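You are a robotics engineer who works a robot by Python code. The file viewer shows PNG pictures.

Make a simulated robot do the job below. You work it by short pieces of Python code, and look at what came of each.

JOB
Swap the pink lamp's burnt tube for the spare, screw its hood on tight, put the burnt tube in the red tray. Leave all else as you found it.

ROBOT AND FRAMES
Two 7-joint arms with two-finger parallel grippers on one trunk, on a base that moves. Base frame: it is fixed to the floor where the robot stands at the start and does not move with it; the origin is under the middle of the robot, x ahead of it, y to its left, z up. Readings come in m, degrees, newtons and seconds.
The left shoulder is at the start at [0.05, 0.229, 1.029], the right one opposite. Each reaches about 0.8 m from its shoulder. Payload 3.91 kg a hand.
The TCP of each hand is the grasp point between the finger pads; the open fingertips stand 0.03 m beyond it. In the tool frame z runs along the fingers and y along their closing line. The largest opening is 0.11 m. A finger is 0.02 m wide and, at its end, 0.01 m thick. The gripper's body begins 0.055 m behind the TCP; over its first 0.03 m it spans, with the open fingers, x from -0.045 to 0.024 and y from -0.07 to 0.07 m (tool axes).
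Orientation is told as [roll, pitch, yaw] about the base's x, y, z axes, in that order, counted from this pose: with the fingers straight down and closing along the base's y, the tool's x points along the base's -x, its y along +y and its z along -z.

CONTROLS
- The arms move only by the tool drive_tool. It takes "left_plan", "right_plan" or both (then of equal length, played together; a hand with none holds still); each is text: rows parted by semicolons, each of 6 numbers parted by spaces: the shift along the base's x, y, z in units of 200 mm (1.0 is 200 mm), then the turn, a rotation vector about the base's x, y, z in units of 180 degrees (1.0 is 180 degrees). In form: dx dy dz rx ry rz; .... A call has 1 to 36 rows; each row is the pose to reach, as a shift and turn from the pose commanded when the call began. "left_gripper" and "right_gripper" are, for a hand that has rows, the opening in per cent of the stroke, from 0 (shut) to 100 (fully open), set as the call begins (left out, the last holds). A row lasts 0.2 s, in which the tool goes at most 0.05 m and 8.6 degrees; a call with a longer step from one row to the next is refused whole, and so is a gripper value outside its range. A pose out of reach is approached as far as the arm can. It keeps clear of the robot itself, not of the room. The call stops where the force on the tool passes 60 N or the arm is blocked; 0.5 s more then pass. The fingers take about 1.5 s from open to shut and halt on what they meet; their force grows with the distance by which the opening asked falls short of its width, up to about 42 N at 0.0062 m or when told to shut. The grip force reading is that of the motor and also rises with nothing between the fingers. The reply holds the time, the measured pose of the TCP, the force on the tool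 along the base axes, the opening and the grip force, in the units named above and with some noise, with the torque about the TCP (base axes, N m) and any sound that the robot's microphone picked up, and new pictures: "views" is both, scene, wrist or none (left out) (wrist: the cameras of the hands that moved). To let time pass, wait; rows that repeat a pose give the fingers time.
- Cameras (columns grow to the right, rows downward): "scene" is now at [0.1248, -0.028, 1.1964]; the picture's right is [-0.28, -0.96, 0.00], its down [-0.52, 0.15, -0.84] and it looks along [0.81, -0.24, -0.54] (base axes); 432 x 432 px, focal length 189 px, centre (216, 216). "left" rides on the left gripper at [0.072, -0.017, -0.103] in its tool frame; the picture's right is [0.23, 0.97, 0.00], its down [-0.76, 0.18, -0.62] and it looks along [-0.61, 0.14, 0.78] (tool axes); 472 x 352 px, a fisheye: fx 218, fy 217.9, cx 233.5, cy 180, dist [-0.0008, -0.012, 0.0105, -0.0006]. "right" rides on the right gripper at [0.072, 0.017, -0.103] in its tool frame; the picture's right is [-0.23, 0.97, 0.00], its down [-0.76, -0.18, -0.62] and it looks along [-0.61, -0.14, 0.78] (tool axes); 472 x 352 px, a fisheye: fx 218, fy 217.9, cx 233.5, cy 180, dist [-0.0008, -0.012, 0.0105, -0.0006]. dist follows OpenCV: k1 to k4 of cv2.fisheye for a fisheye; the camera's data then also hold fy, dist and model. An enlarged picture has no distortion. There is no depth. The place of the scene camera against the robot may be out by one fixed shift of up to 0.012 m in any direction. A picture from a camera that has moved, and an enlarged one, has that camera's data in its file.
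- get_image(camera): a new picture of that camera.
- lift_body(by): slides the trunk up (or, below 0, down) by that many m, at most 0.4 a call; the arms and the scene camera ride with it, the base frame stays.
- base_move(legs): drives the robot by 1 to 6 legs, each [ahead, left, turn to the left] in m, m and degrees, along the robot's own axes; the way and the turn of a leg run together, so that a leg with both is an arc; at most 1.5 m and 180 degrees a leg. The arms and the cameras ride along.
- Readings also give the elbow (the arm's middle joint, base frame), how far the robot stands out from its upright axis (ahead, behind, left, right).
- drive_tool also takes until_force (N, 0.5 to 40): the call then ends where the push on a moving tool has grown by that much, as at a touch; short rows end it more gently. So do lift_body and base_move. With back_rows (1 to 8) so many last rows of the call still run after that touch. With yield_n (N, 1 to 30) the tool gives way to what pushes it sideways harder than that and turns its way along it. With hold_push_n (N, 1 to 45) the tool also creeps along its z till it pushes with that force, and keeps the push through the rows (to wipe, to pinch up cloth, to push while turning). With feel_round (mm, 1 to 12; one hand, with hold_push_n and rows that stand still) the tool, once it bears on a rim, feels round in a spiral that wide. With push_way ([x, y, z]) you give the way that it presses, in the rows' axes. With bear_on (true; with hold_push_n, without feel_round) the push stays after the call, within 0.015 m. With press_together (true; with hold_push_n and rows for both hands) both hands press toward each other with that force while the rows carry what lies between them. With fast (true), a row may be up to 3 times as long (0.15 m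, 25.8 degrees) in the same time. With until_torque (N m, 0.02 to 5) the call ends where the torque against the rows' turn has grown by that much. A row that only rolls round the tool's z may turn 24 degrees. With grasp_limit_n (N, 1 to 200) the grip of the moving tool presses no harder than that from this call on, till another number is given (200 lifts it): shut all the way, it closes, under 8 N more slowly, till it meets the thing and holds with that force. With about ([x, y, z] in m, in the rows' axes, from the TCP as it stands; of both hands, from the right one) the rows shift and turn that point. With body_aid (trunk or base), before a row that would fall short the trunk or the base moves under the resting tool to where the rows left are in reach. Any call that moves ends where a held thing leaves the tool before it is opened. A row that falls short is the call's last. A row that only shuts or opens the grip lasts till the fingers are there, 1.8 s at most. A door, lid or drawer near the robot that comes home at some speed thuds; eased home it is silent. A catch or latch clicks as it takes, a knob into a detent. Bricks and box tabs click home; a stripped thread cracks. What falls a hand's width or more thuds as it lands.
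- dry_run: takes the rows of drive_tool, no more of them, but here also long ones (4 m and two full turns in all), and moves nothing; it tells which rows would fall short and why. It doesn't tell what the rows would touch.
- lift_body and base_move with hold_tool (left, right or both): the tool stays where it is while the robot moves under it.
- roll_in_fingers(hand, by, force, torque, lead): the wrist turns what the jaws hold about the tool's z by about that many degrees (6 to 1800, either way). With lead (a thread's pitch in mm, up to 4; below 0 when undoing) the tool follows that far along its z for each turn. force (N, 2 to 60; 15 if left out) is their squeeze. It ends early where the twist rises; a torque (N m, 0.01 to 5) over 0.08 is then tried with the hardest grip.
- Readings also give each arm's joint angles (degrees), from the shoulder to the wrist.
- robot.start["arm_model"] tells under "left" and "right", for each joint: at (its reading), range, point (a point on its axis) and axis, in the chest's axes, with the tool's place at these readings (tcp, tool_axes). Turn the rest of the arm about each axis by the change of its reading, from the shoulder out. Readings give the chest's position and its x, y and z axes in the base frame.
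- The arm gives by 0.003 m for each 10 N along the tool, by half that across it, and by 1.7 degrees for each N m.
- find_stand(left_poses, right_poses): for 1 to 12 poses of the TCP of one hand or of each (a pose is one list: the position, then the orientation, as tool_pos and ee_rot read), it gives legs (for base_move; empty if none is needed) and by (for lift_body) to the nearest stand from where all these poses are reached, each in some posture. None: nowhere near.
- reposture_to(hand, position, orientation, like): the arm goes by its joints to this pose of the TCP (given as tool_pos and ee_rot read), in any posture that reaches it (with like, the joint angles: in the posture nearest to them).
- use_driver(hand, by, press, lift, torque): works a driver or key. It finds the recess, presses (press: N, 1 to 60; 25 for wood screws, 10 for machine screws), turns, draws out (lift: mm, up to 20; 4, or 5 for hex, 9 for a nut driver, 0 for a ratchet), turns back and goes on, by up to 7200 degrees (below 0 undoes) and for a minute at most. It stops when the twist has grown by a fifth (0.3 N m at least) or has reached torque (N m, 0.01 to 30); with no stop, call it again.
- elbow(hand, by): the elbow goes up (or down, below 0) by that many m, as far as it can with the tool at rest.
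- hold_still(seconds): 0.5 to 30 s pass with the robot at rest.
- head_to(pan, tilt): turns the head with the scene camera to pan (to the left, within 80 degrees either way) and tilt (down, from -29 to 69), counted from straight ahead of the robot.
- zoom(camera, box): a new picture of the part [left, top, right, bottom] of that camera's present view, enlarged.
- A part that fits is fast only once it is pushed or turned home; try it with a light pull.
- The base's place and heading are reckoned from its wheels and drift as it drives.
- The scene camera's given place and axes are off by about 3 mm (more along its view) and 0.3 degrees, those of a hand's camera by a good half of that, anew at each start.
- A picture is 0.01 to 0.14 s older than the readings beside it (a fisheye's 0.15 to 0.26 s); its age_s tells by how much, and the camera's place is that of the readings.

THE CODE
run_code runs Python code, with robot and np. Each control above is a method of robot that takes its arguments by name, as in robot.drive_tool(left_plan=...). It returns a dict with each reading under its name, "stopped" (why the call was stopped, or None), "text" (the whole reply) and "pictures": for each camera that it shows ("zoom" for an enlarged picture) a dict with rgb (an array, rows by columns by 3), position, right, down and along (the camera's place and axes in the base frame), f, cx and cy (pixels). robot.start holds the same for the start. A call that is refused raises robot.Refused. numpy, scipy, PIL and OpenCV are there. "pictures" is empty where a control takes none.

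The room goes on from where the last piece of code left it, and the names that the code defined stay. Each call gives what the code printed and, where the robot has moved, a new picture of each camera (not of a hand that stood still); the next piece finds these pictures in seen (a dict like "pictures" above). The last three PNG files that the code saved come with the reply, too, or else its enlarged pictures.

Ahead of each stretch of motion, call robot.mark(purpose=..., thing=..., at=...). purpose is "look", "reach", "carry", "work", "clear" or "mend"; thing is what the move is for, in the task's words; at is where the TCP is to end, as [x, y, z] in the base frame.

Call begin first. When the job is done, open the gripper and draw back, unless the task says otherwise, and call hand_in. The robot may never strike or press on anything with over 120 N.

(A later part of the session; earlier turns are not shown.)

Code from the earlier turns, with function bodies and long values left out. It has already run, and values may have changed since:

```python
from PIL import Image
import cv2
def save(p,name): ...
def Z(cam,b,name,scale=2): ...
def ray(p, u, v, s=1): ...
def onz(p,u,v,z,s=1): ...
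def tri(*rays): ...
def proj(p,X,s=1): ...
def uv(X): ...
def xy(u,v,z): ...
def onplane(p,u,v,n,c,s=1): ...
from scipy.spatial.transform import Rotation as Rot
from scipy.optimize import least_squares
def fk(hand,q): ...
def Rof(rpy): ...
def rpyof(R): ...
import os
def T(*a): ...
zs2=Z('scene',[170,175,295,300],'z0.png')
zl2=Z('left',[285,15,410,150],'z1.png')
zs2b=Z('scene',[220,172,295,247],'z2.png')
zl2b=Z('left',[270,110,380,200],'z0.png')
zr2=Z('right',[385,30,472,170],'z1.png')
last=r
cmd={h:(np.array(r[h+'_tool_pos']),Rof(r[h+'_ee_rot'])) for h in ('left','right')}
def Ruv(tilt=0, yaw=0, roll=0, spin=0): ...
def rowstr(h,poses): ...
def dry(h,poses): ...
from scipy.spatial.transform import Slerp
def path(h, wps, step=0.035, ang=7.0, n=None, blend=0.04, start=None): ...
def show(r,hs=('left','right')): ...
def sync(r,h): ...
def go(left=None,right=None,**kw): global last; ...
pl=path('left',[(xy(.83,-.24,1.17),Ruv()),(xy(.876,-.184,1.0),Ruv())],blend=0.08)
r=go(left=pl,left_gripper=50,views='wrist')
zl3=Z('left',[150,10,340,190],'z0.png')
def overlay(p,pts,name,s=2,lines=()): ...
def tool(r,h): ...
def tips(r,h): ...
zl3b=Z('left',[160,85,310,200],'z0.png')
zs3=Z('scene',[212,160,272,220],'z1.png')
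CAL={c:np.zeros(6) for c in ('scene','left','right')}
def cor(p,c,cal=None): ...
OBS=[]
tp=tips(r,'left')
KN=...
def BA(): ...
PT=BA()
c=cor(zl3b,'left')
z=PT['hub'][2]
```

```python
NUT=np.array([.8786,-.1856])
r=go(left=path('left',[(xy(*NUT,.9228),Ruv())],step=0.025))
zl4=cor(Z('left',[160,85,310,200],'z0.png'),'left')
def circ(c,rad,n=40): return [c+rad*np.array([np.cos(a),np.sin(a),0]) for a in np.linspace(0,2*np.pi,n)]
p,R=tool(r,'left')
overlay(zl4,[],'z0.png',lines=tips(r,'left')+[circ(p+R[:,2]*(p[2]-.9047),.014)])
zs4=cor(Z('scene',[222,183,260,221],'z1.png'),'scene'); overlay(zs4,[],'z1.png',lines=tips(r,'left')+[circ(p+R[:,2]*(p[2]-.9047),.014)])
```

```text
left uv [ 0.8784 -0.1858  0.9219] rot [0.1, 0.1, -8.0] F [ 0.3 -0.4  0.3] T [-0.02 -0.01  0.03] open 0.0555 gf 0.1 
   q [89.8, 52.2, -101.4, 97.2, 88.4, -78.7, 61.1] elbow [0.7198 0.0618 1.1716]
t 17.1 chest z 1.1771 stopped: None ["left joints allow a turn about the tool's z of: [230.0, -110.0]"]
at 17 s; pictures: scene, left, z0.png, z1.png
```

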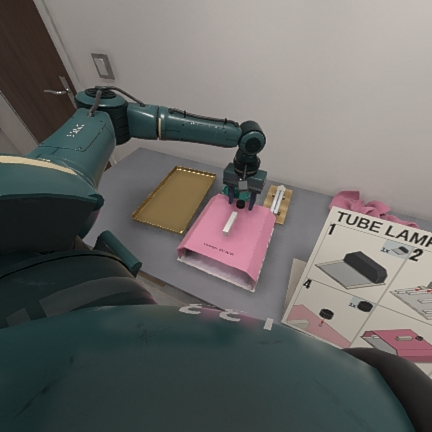

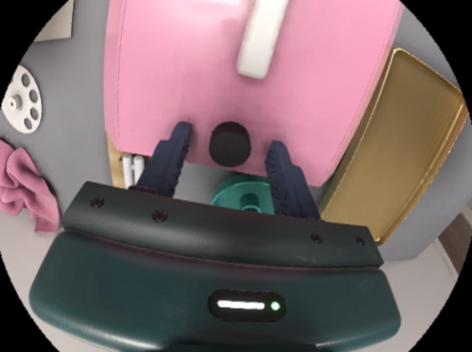

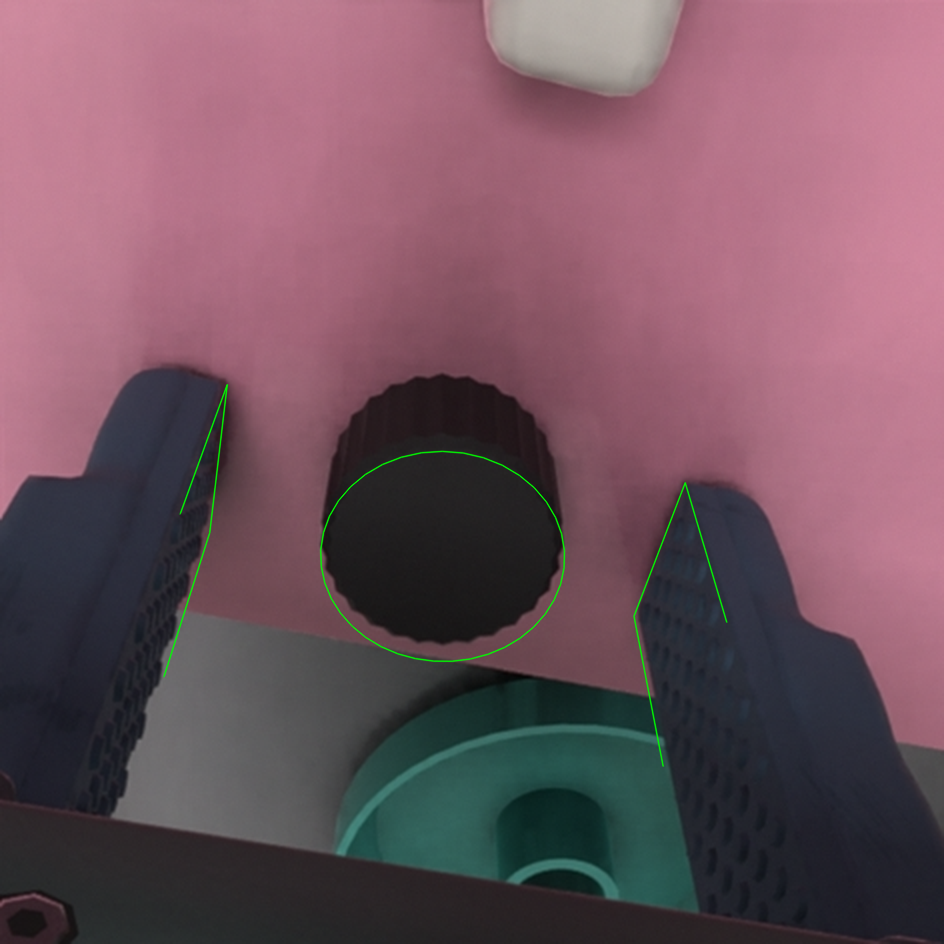

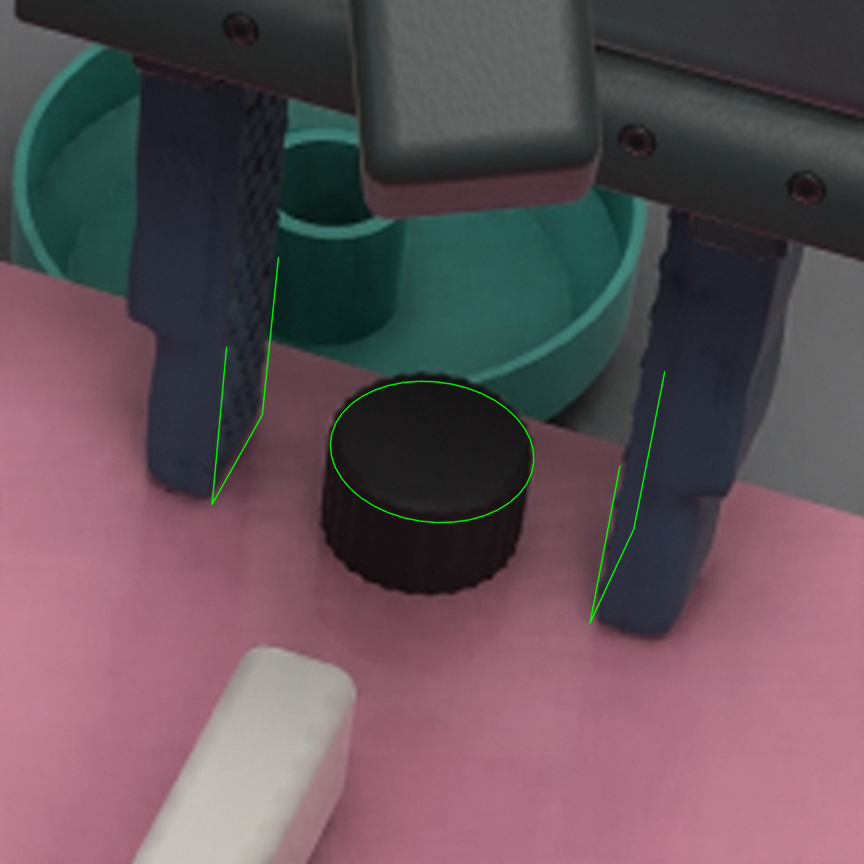

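```python
zl4r=Z('left',[160,85,310,200],'t.png'); zs4r=Z('scene',[222,183,260,221],'t.png'); os.remove('t.png')
for i in range(3): print(robot.get_image(camera='left')['pictures']['left']['position'])
print(T(ray(zl4,442,539,2),ray(cor(zl3b,'left'),440,324,2)))
print(T(ray(zl4,442,539,2),ray(zs4,431,445,2)))
print(T(ray(zl4,442,539,2),ray(cor(zl2b,'left'),693,307,2)))
for z in (.903,.905,.907): print(z,uv(onz(zl4,442,539,z,2)),np.linalg.norm(onz(zl4,322,535,z,2)-onz(zl4,563,535,z,2)))
for z in (.888,.890,.892): print(z,uv(onz(zl4,444,374,z,2)),uv(onz(zl4,600,689,z,2)),uv(onz(cor(zl3b,'left'),600,467,z,2)),uv(onz(zs4,560,424,z,2)))
```

```text
[ 0.7694 -0.3124  1.0259]
[ 0.7694 -0.3124  1.0259]
[ 0.7694 -0.3124  1.0259]
(array([ 0.885 , -0.1846,  0.888 ]), [0.0, 0.0])
(array([ 0.8703, -0.1875,  0.9134]), [0.0, 0.0])
(array([ 0.8772, -0.1861,  0.9034]), [0.001, 0.001])
0.903 [ 0.8763 -0.1863  0.903 ] 0.027645499815765844
0.905 [ 0.8752 -0.1865  0.905 ] 0.027195477054065845
0.907 [ 0.874  -0.1868  0.907 ] 0.0267454542923659
0.888 [ 0.8631 -0.1891  0.888 ] [ 0.9037 -0.1576  0.888 ] [ 0.9056 -0.1485  0.888 ] [ 0.9082 -0.1968  0.888 ]
0.89 [ 0.8623 -0.1893  0.89  ] [ 0.9023 -0.1582  0.89  ] [ 0.9047 -0.149   0.89  ] [ 0.9061 -0.1973  0.89  ]
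0.892 [ 0.8614 -0.1894  0.892 ] [ 0.9009 -0.1588  0.892 ] [ 0.9038 -0.1494  0.892 ] [ 0.9039 -0.1977  0.892 ]
at 17 s; pictures: 053_zoom.png, 054_zoom.png
```

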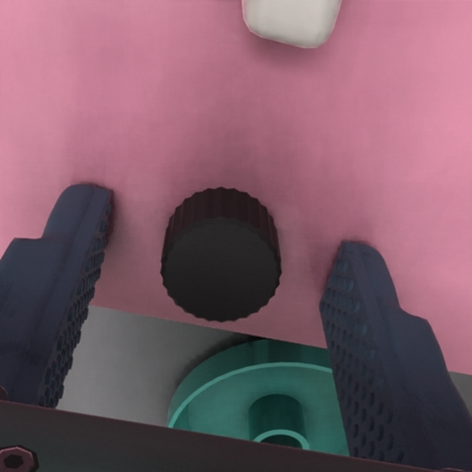

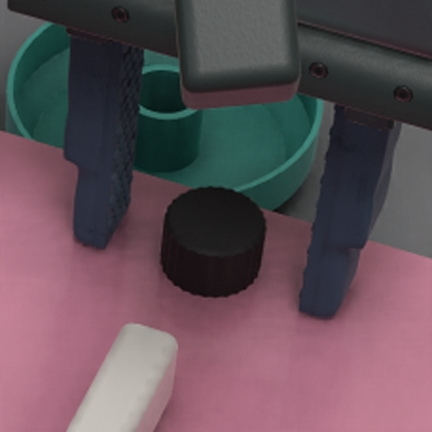

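```python
def ZC(cam,b,name): return cor(Z(cam,b,name),cam)
za=ZC('left',[90,115,160,185],'z0.png'); zb=ZC('left',[290,150,360,220],'z1.png'); zc=ZC('left',[195,108,265,178],'z2.png')
```

```text
at 17 s; pictures: z0.png, z1.png, z2.png
```

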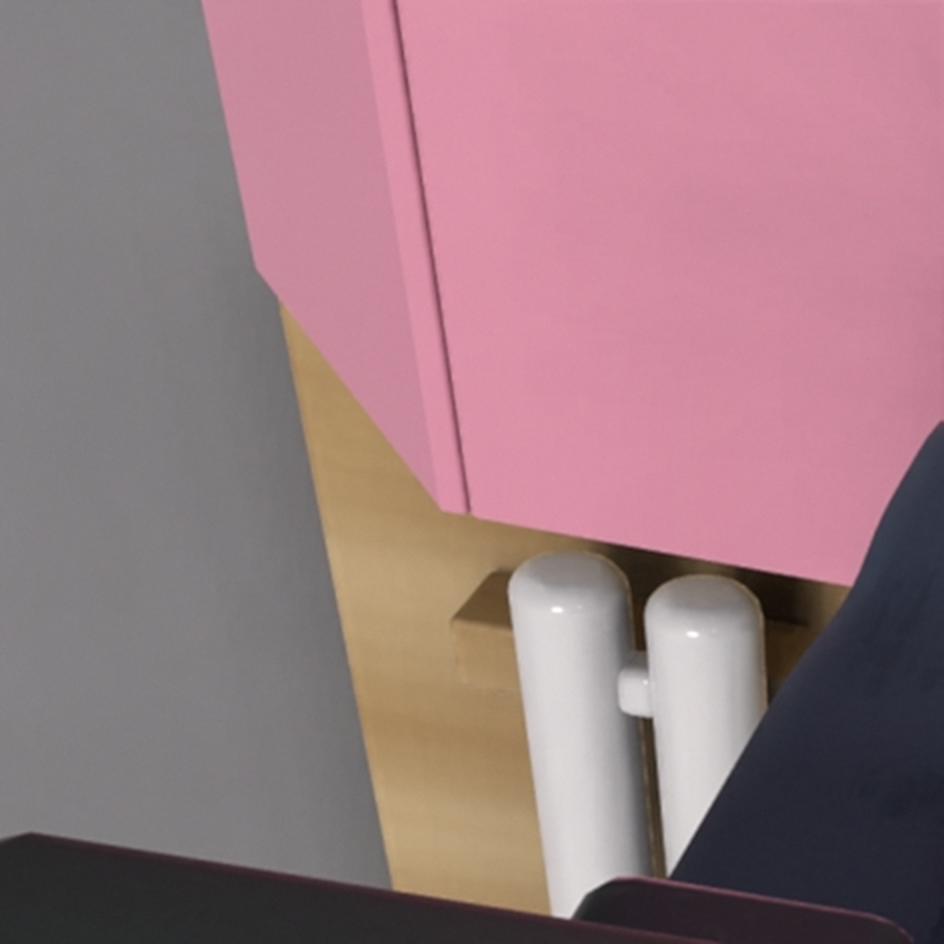

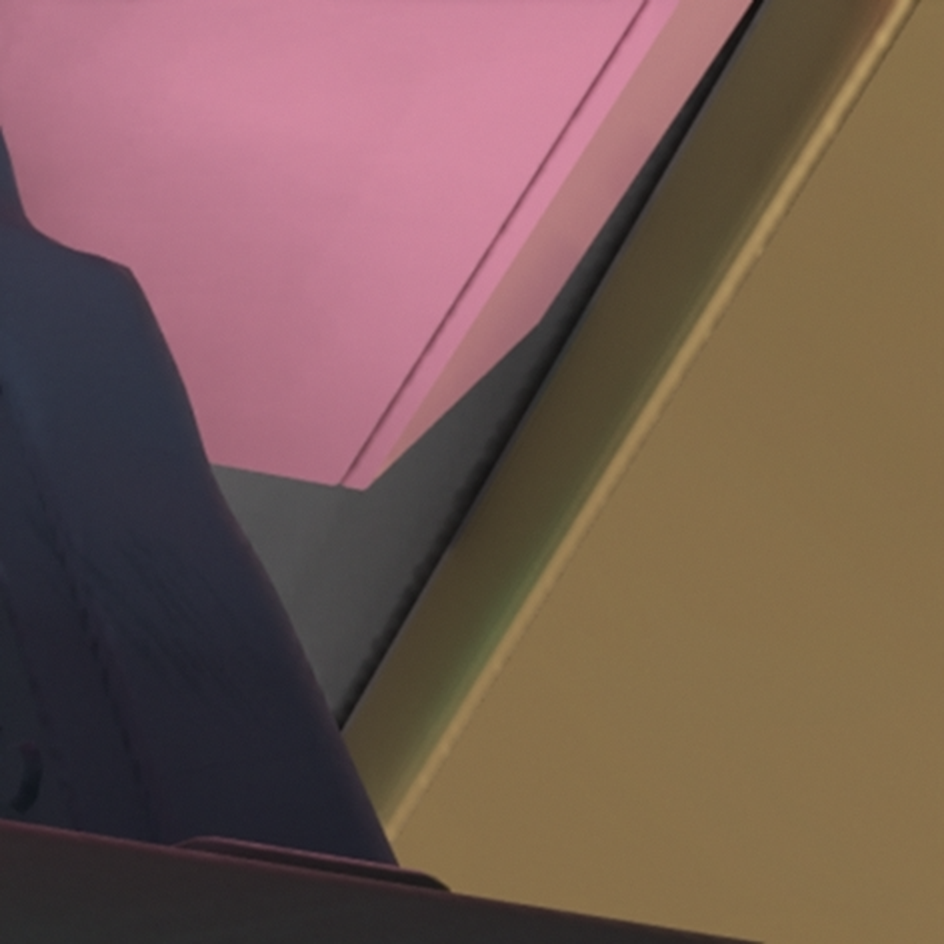

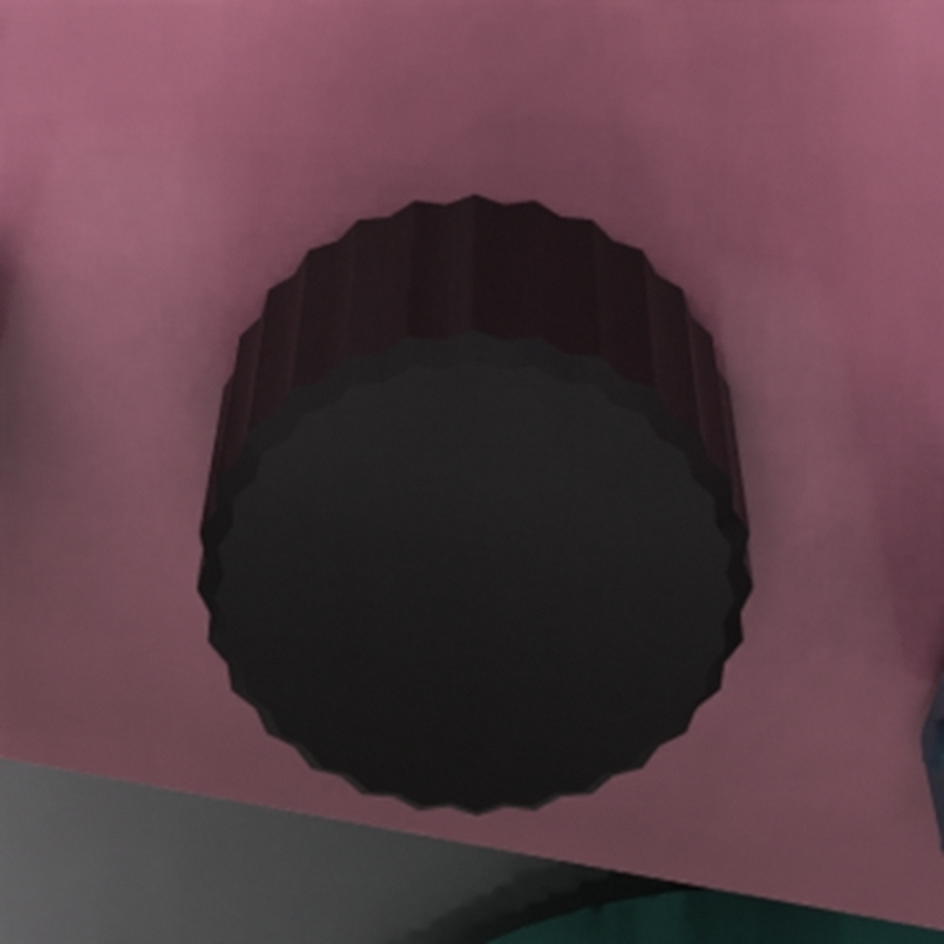

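```python
def fitc(P):
    P=np.array(P); A=np.c_[2*P[:,0],2*P[:,1],np.ones(len(P))]; x=np.linalg.lstsq(A,(P[:,:2]**2).sum(1),rcond=None)[0]
    return x[:2],2*np.sqrt(x[2]+x[0]**2+x[1]**2)
c3=cor(zl3,'left')
for z in (.886,.888,.890,.892):
    a,b=uv(onz(za,442,511,z,2)),uv(onz(zb,365,490,z,2)); a3,b3=uv(onz(c3,70,643,z,2)),uv(onz(c3,644,762,z,2))
    print(z,a,b,round(np.linalg.norm(a-b),4),a3,b3,round(np.linalg.norm(a3-b3),4),fitc([uv(onz(zc,*p,z,2)) for p in [(240,335),(268,289),(308,250),(358,220),(415,201),(476,194),(537,201),(594,220),(644,250),(684,289),(712,335)]]))
for z in (.900,.902,.904,.906):
    print(z,fitc([uv(onz(zc,*p,z,2)) for p in [(197,586),(208,639),(231,689),(266,733),(311,769),(419,810),(477,815),(535,810),(642,769),(686,733),(720,689),(743,639),(753,586),(476,330)]]))
```

```text
0.886 [ 0.9051 -0.2743  0.886 ] [ 0.9046 -0.0982  0.886 ] 0.1761 [ 0.907  -0.2742  0.886 ] [ 0.9065 -0.0966  0.886 ] 0.1776 (array([ 0.8778, -0.186 ]), np.float64(0.02851441085603158))
0.888 [ 0.9037 -0.2732  0.888 ] [ 0.9032 -0.0996  0.888 ] 0.1736 [ 0.9061 -0.2735  0.888 ] [ 0.9056 -0.0976  0.888 ] 0.176 (array([ 0.8767, -0.1862]), np.float64(0.028106662167306402))
0.89 [ 0.9023 -0.2722  0.89  ] [ 0.9017 -0.1011  0.89  ] 0.1711 [ 0.9052 -0.2729  0.89  ] [ 0.9047 -0.0985  0.89  ] 0.1743 (array([ 0.8757, -0.1864]), np.float64(0.027698913478648824))
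0.892 [ 0.9008 -0.2711  0.892 ] [ 0.9003 -0.1026  0.892 ] 0.1686 [ 0.9042 -0.2722  0.892 ] [ 0.9037 -0.0995  0.892 ] 0.1727 (array([ 0.8747, -0.1866]), np.float64(0.027291164789784238))
0.9 (array([ 0.879 , -0.1857]), np.float64(0.0288861879749782))
0.902 (array([ 0.8778, -0.186 ]), np.float64(0.02842717678168429))
0.904 (array([ 0.8766, -0.1862]), np.float64(0.02796816558834409))
0.906 (array([ 0.8755, -0.1864]), np.float64(0.02750915439496335))
at 17 s; pictures: none, as the robot has not moved
```

```python
NUT=np.array([.8768,-.1860])
r=go(left=[(xy(*NUT,.9222),Ruv())],left_gripper=32)
def nutfit(name='z2.png',z=None):
    zc=ZC('left',[180,95,280,190],name); return zc
robot.mark(purpose='work',thing="the hood's nut (unscrew)",at=list(xy(*NUT,.925)))
r=robot.roll_in_fingers(hand='left',by=-360,force=20,torque=0.6,lead=-1.0); last=r; show(r,['left']); sync(r,'left')
zl5=ZC('left',[160,85,310,200],'z0.png'); zs5=ZC('scene',[222,183,260,221],'z1.png')
```

```text
left uv [ 0.877  -0.1867  0.9219] rot [0.1, 0.1, -8.0] F [0.3 0.2 0. ] T [-0.02 -0.04  0.01] open 0.0355 gf 0.0 
   q [89.8, 52.2, -101.3, 97.5, 88.3, -78.8, 61.3] elbow [0.7176 0.064  1.1717]
t 17.8 chest z 1.1771 stopped: None ["left joints allow a turn about the tool's z of: [230.0, -110.0]"]
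left uv [ 0.8774 -0.1861  0.9238] rot [0.3, 0.3, -7.9] F [-0.4 -0.3 -0.1] T [-0.01 -0.   -0.02] open 0.042 gf 0.2 
   q [68.9, 51.5, -72.8, 97.6, 77.2, -92.4, 59.9] elbow [0.708  0.0671 1.1102]
t 34.9 chest z 1.1772 stopped: None ['left_mean force: [-0.4, -0.23, -1.18]', 'right_mean force: [0.08, 0.49, -0.31]', 'fingers rolled: -360.0', 'strokes: 4']
at 35 s; pictures: scene, left, z0.png, z1.png
```

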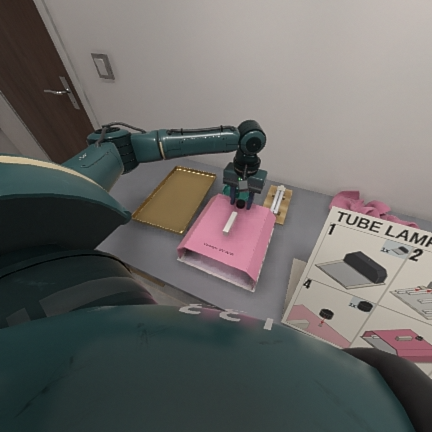

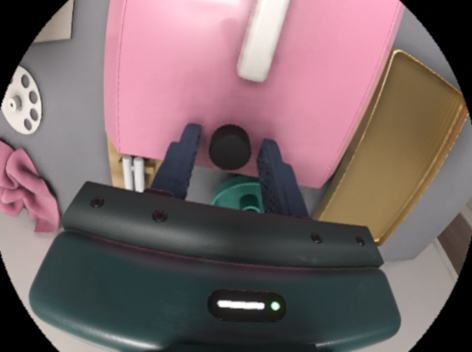

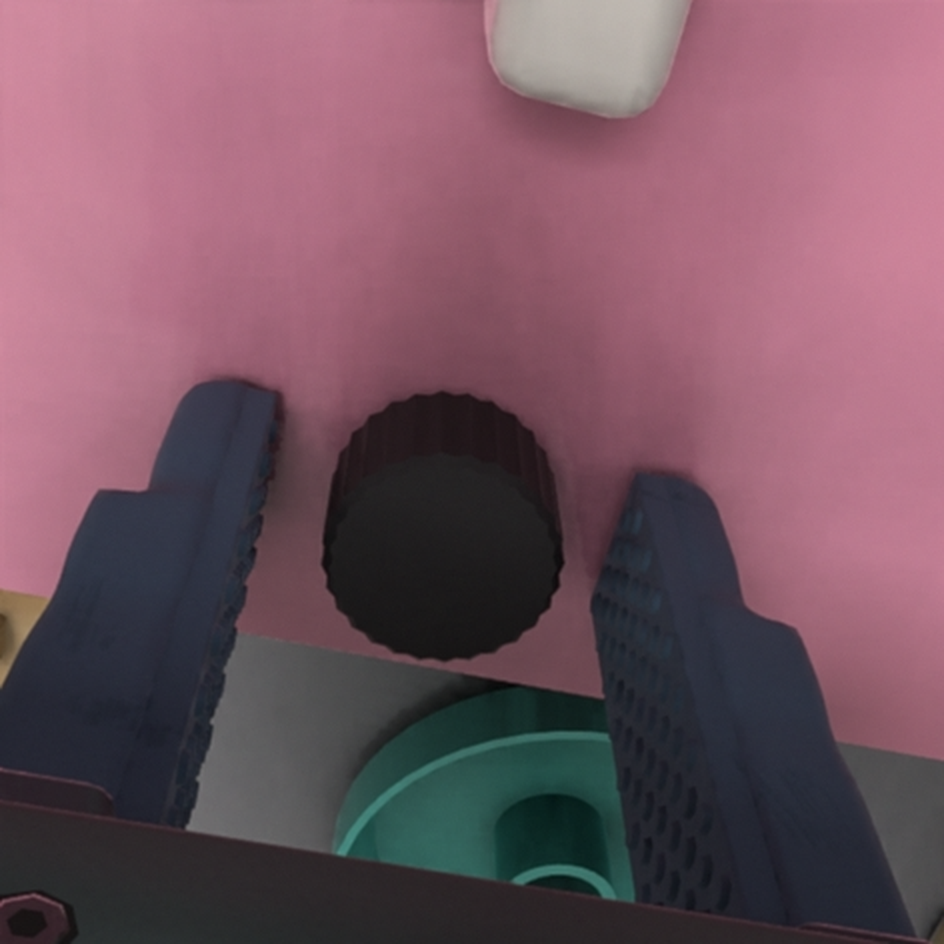

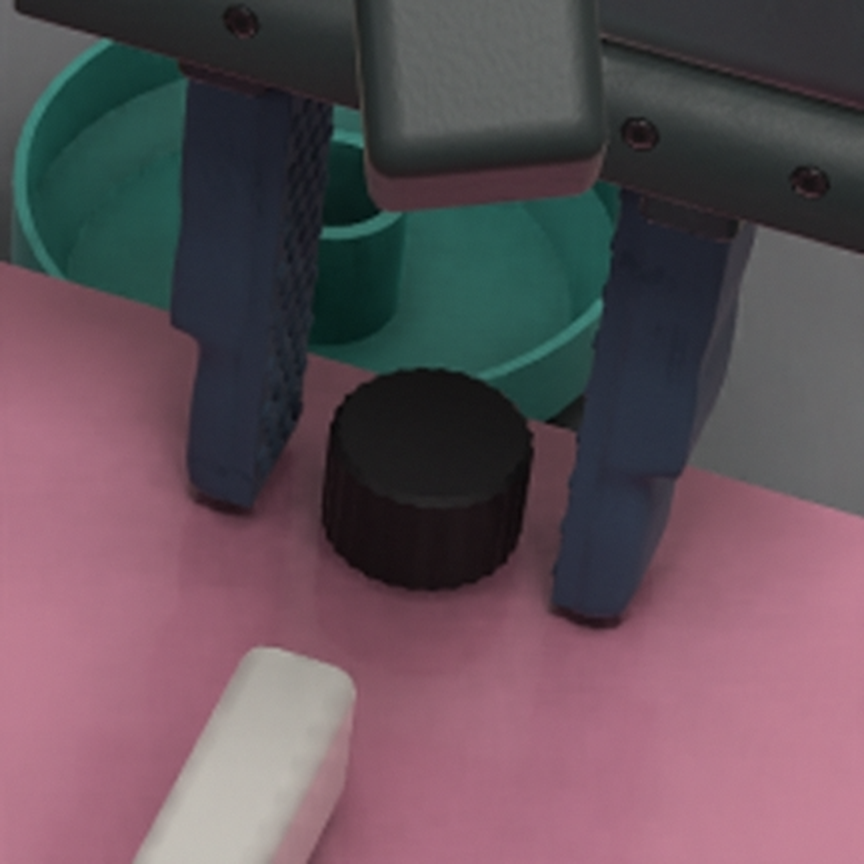

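```python
r=robot.roll_in_fingers(hand='left',by=-1800,force=20,lead=-1.0); last=r; show(r,['left']); sync(r,'left')
zl6=ZC('left',[160,85,310,200],'z0.png'); zs6=ZC('scene',[222,183,260,221],'z1.png')
```

```text
left uv [ 0.8764 -0.1858  0.9324] rot [0.3, 0.6, 83.1] F [ 0.  -0.3 -0.6] T [ 0.03  0.01 -0.02] open 0.0271 gf 20.0 
   q [45.5, 39.5, -35.5, 97.9, 58.3, -112.9, 142.4] elbow [0.6882 0.026  1.0149]
t 80.5 chest z 1.1761 stopped: it has come off its thread and is still held ['fingers rolled: -1170.0', 'strokes: 8', 'stopped: it has come off its thread and is still held']
at 81 s; pictures: scene, left, z0.png, z1.png
```

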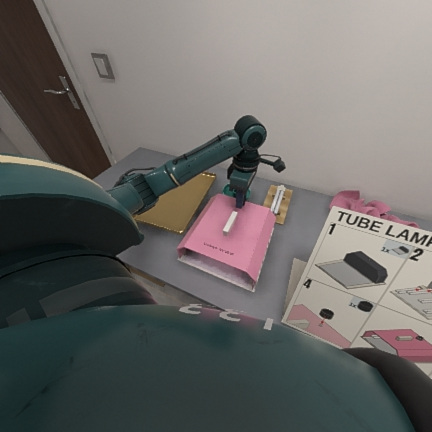

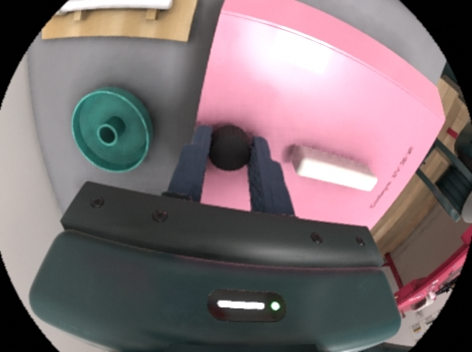

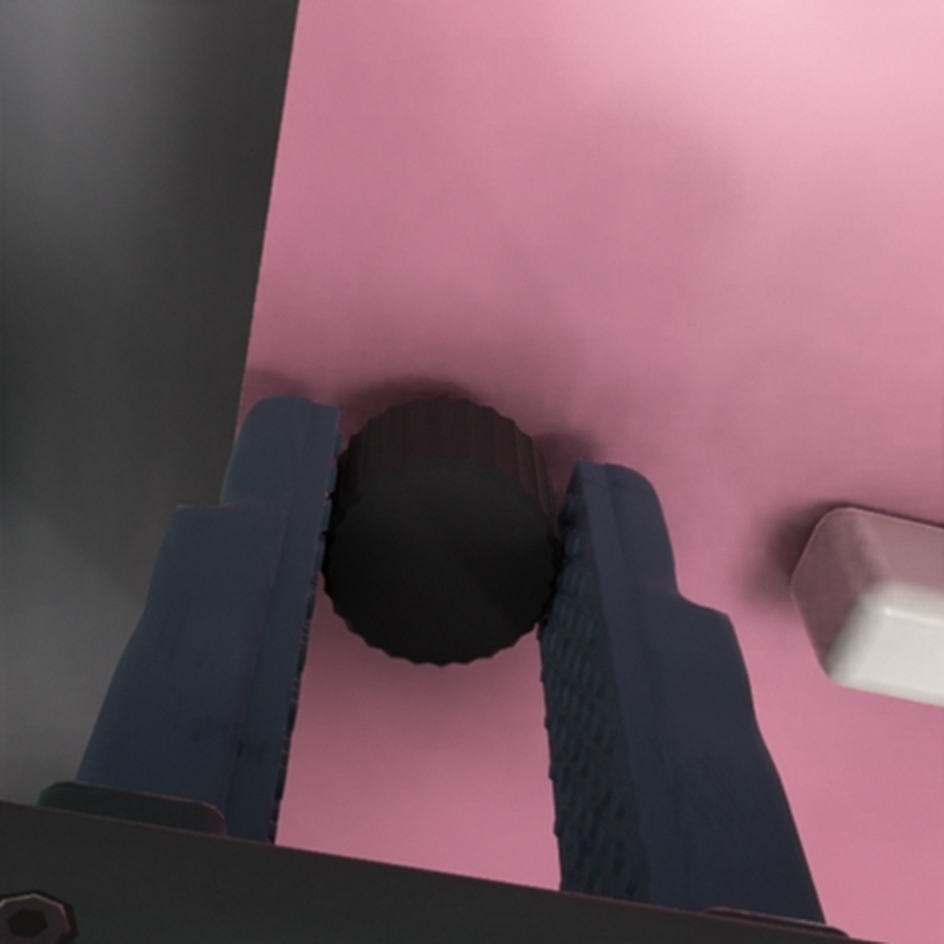

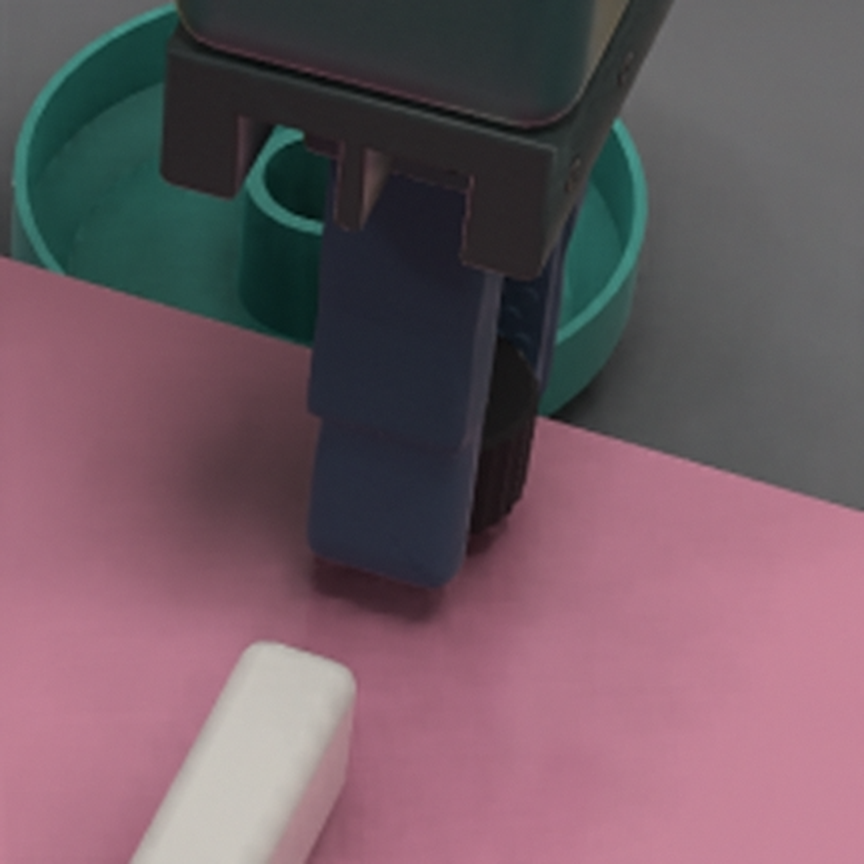

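```python
p,R=cmd['left']
PARK=np.array([.86,.05])
pl=path('left',[(p+[0,0,.045],Ruv(spin=80)),(xy(*PARK,.965),Ruv(spin=10)),(xy(*PARK,.87),Ruv())],blend=0.035)
print(len(pl),dry('left',pl))
robot.mark(purpose='carry',thing="the hood's nut",at=list(xy(*PARK,.833)))
r=go(left=pl)
zl7=ZC('left',[100,30,360,220],'z0.png'); zs7=ZC('scene',[222,183,260,221],'z1.png')
```

```text
16 every row is in reach
left uv [0.8594 0.0488 0.8691] rot [0.2, 0.1, -7.9] F [-0.1 -0.3  0.5] T [-0.03 -0.01  0.01] open 0.0268 gf 40.3 
   q [38.6, 79.4, -52.0, 93.8, 80.5, -77.9, 28.4] elbow [0.5943 0.1702 1.1254]
t 84.2 chest z 1.1763 stopped: None ["left joints allow a turn about the tool's z of: [200.0, -140.0]"]
at 84 s; pictures: scene, left, z0.png, z1.png
```

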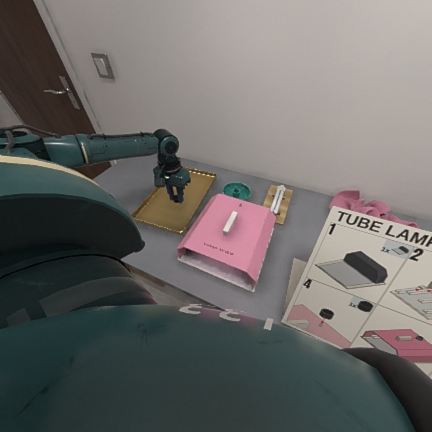

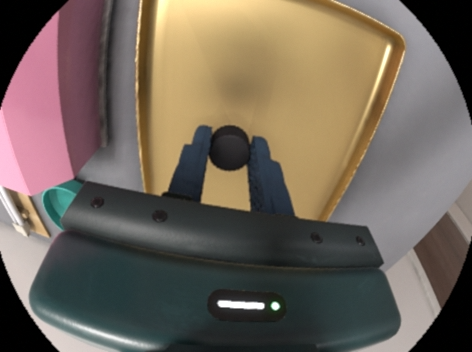

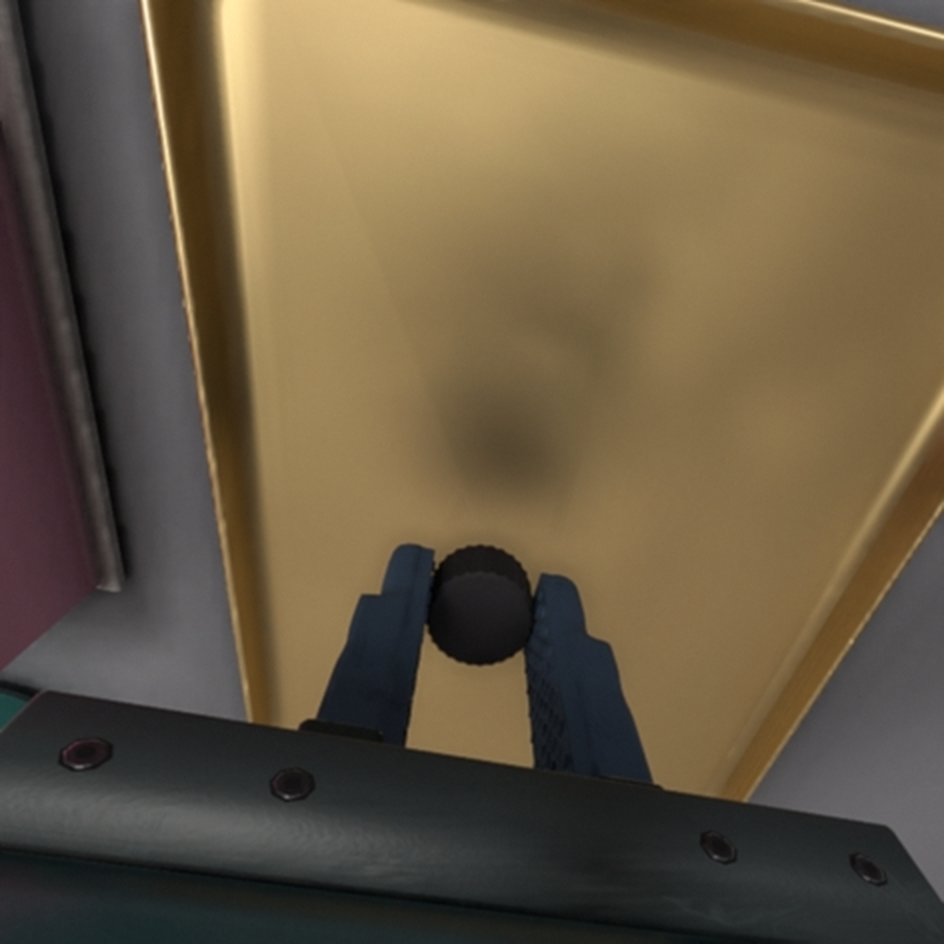

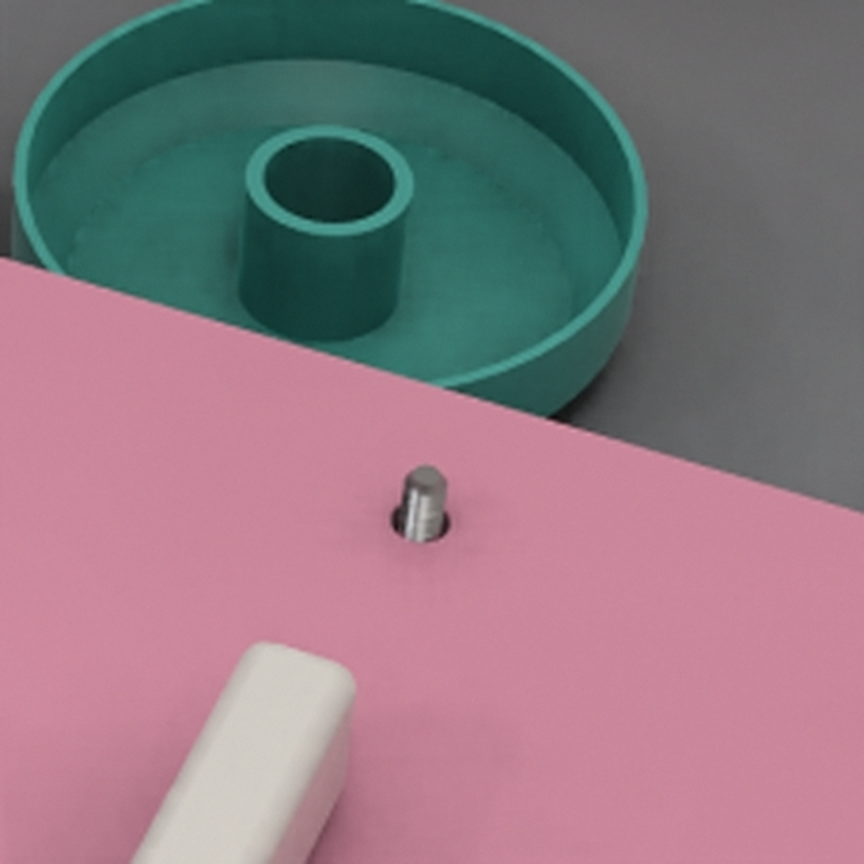

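```python
def line(h,target,n,R=None):
    p,R0_=cmd[h]; return [(p+(target-p)*(i+1)/n,R0_ if R is None else R) for i in range(n)]
r=go(left=[(xy(*PARK,z),Ruv()) for z in (.865,.86,.855,.85,.845,.841,.838,.836,.834,.832,.83,.828,.826,.824)],until_force=3)
NUTZ=r['left_tool_pos'][2]; nut_pose=tool(r,'left')
if r['stopped']:
    robot.mark(purpose='clear',thing="the hood's nut",at=list(xy(*PARK,.9)))
    r=go(left=[cmd['left']],left_gripper=42)
    zl8=ZC('left',[160,85,310,200],'z2.png')
    HAN=np.array([.789,-.1858])
    robot.mark(purpose='reach',thing="the hood's handle",at=list(xy(*HAN,.923)))
    r=go(left=path('left',[(xy(*PARK,.975),Ruv()),(xy(*HAN,.975),Ruv())],blend=0.05))
    zl9=ZC('left',[130,40,330,200],'z0.png'); overlay(zl9,[xy(*HAN,.912)],'z0.png',lines=tips(r,'left'))
```

```text
left uv [0.861  0.0488 0.8357] rot [0.3, 0.0, -7.8] F [-0.6  0.8  0.5] T [ 0.01  0.01 -0.02] open 0.0268 gf 40.4 
   q [35.9, 76.9, -53.4, 90.8, 78.5, -73.9, 27.9] elbow [0.5969 0.1663 1.112 ]
t 86.8 chest z 1.1762 stopped: stopped in row 11 (left hand): the force on the tool changed by as much as was asked; the commanded pose now lies on the row's line, as far along as the tool got ["left joints allow a turn about the tool's z of: [200.0, -140.0]", "stopped in row 11 (left hand): the force on the tool changed by as much as was asked; the commanded pose now lies on the row's line, as far along as the tool got"]
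left uv [0.861  0.0489 0.8356] rot [0.3, 0.0, -7.8] F [ 1.1  0.6 -0.6] T [-0.    0.02  0.  ] open 0.0457 gf 0.0 
   q [35.9, 76.9, -53.4, 90.8, 78.5, -73.9, 27.9] elbow [0.5969 0.1663 1.112 ]
t 87.3 chest z 1.1762 stopped: None ['left_mean force: [0.19, 0.05, 0.04]', 'right_mean force: [-0.01, 0.06, 0.03]', "left joints allow a turn about the tool's z of: [200.0, -140.0]"]
left uv [ 0.788  -0.1834  0.9767] rot [-0.1, 0.0, -7.9] F [-0.3  1.3 -0.9] T [ 0.03 -0.03  0.01] open 0.0457 gf 0.1 
   q [59.7, 56.4, -56.2, 120.1, 79.4, -104.5, 73.5] elbow [0.6849 0.0884 1.0958]
t 90.4 chest z 1.1767 stopped: None ["left joints allow a turn about the tool's z of: [240.0, -100.0]"]
at 90 s; pictures: scene, left, z2.png, z0.png
```

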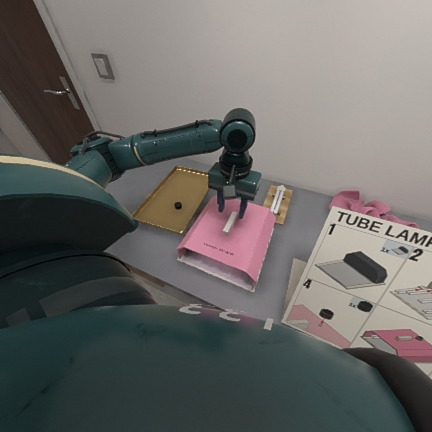

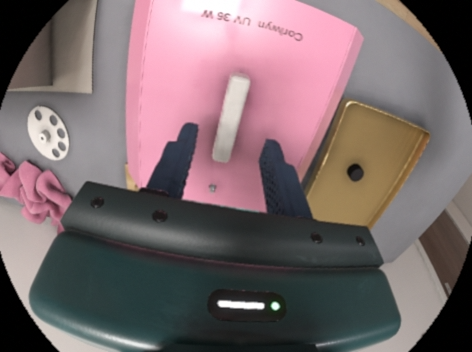

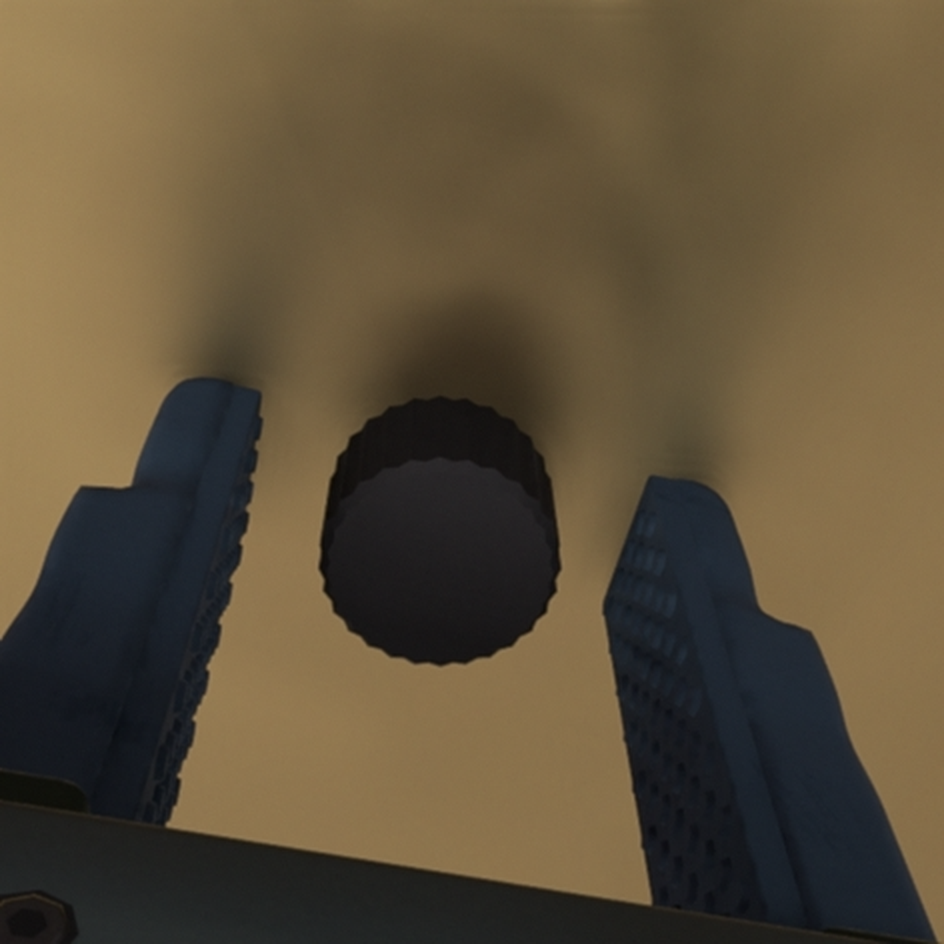

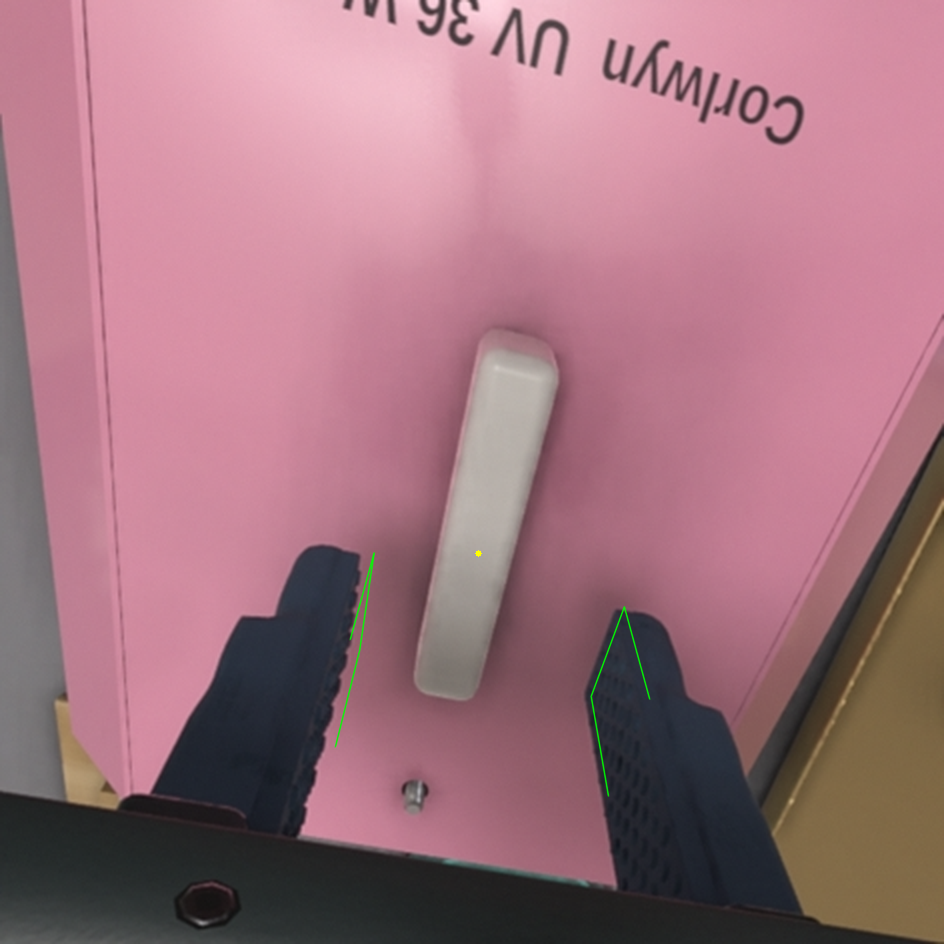

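```python
g=robot.get_image(camera='left'); print(g.keys()); print(g['text'][:400])
for px in [(484,366),(556,380),(420,688),(476,699)]: print(uv(onz(zl9,*px,.912,2)))
for px in [(83,0),(131,790),(943,315),(737,720),(415,791)]: print(uv(onz(zl9,*px,.889,2)))
cS=cor(seen['scene'],'scene'); print('table BL',uv(onz(cS,139,147,.798)),uv(onz(cS,106,172,.798)))
cL=cor(seen['left'],'left')
for px in [(349,99),(431,131)]: print('brass',uv(onz(cL,*px,.818)))
HP=np.array([.745,.325])
print(dry('left',[(xy(*HAN,.922),Ruv()),(xy(*HAN,1.04),Ruv()),(xy(*HP,1.04),Ruv()),(xy(*HP,.915),Ruv())]))
_=Z('scene',[80,130,220,260],'z0.png')
```

```text
dict_keys(['stopped', 'text', 'taken', 'pictures'])
taken
[ 0.7521 -0.1929  0.912 ]
[ 0.7514 -0.1789  0.912 ]
[ 0.8267 -0.1922  0.912 ]
[ 0.8267 -0.178   0.912 ]
[ 0.7164 -0.2718  0.889 ]
[ 0.8994 -0.2721  0.889 ]
[ 0.7257 -0.1008  0.889 ]
[ 0.8319 -0.1     0.889 ]
[ 0.8797 -0.1862  0.889 ]
table BL [1.1738 0.4948 0.798 ] [0.9237 0.4817 0.798 ]
brass [ 0.7505 -0.0345  0.818 ]
brass [0.7326 0.1611 0.818 ]
every row is in reach
at 90 s; pictures: scene, z0.png
```

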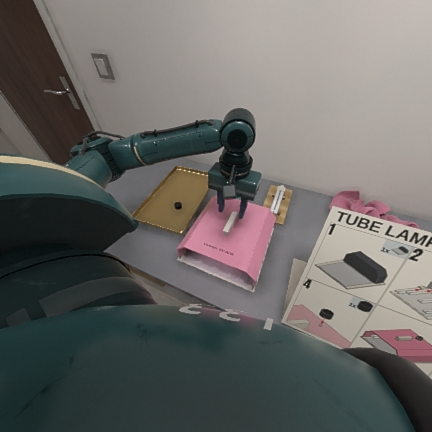

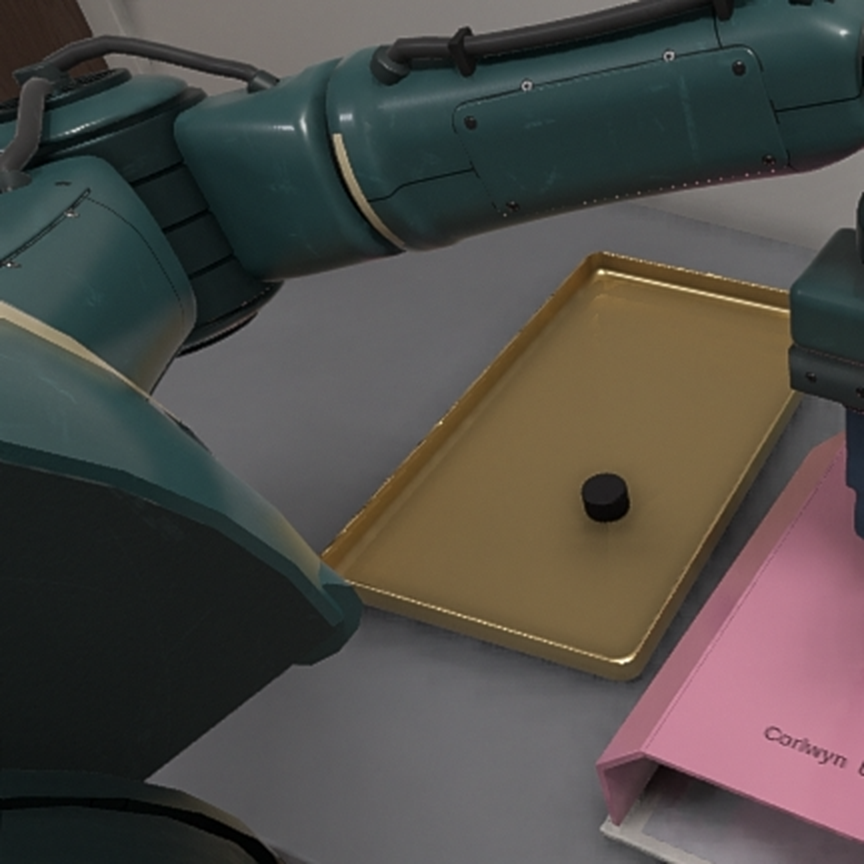

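```python
HAN=np.array([.789,-.186])
r=go(left=path('left',[(xy(*HAN,.9225),Ruv())],step=0.02),left_gripper=28)
r=go(left=[cmd['left']],left_gripper=0)
hood_pose=tool(r,'left')
zh0=ZC('left',[100,0,360,220],'z1.png'); Lh0=robot.get_image(camera='left')['pictures']['left']
zsh0=ZC('scene',[170,175,295,300],'z2.png')
robot.mark(purpose='carry',thing="the lamp's hood",at=list(xy(*HP,.917)))
r=go(left=[(xy(*HAN,z),Ruv()) for z in (.926,.931,.936,.941,.946)],until_force=9)
zsh1=ZC('scene',[170,175,295,300],'z0.png')
```

```text
left uv [ 0.788  -0.1839  0.922 ] rot [-0.3, -0.1, -8.2] F [-0.2  0.5 -0.3] T [-0.04  0.   -0.02] open 0.031 gf 0.1 
   q [53.6, 56.7, -59.3, 118.7, 72.7, -98.0, 71.2] elbow [0.6761 0.0938 1.0784]
t 91.6 chest z 1.1766 stopped: None ["left joints allow a turn about the tool's z of: [240.0, -100.0]"]
left uv [ 0.788  -0.1841  0.9218] rot [-0.3, -0.1, -8.2] F [-0.5 -1.4 -0.4] T [-0.06 -0.02  0.  ] open 0.0155 gf 42.3 
   q [53.6, 56.7, -59.3, 118.7, 72.7, -98.0, 71.2] elbow [0.6756 0.0898 1.0751]
t 92.3 chest z 1.1766 stopped: None ['left_mean force: [0.24, -0.2, 0.03]', 'right_mean force: [0.07, 0.3, 0.23]', "left joints allow a turn about the tool's z of: [240.0, -100.0]"]
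left uv [ 0.7882 -0.1858  0.9458] rot [-0.3, -0.1, -8.2] F [-0.7  0.  -3.2] T [-0.01 -0.03 -0.02] open 0.0155 gf 42.2 
   q [56.0, 56.7, -57.5, 119.5, 75.6, -101.1, 71.9] elbow [0.6782 0.0902 1.0803]
t 93.8 chest z 1.1766 stopped: None ["left joints allow a turn about the tool's z of: [240.0, -100.0]"]
at 94 s; pictures: scene, left, z1.png, z2.png, z0.png
```

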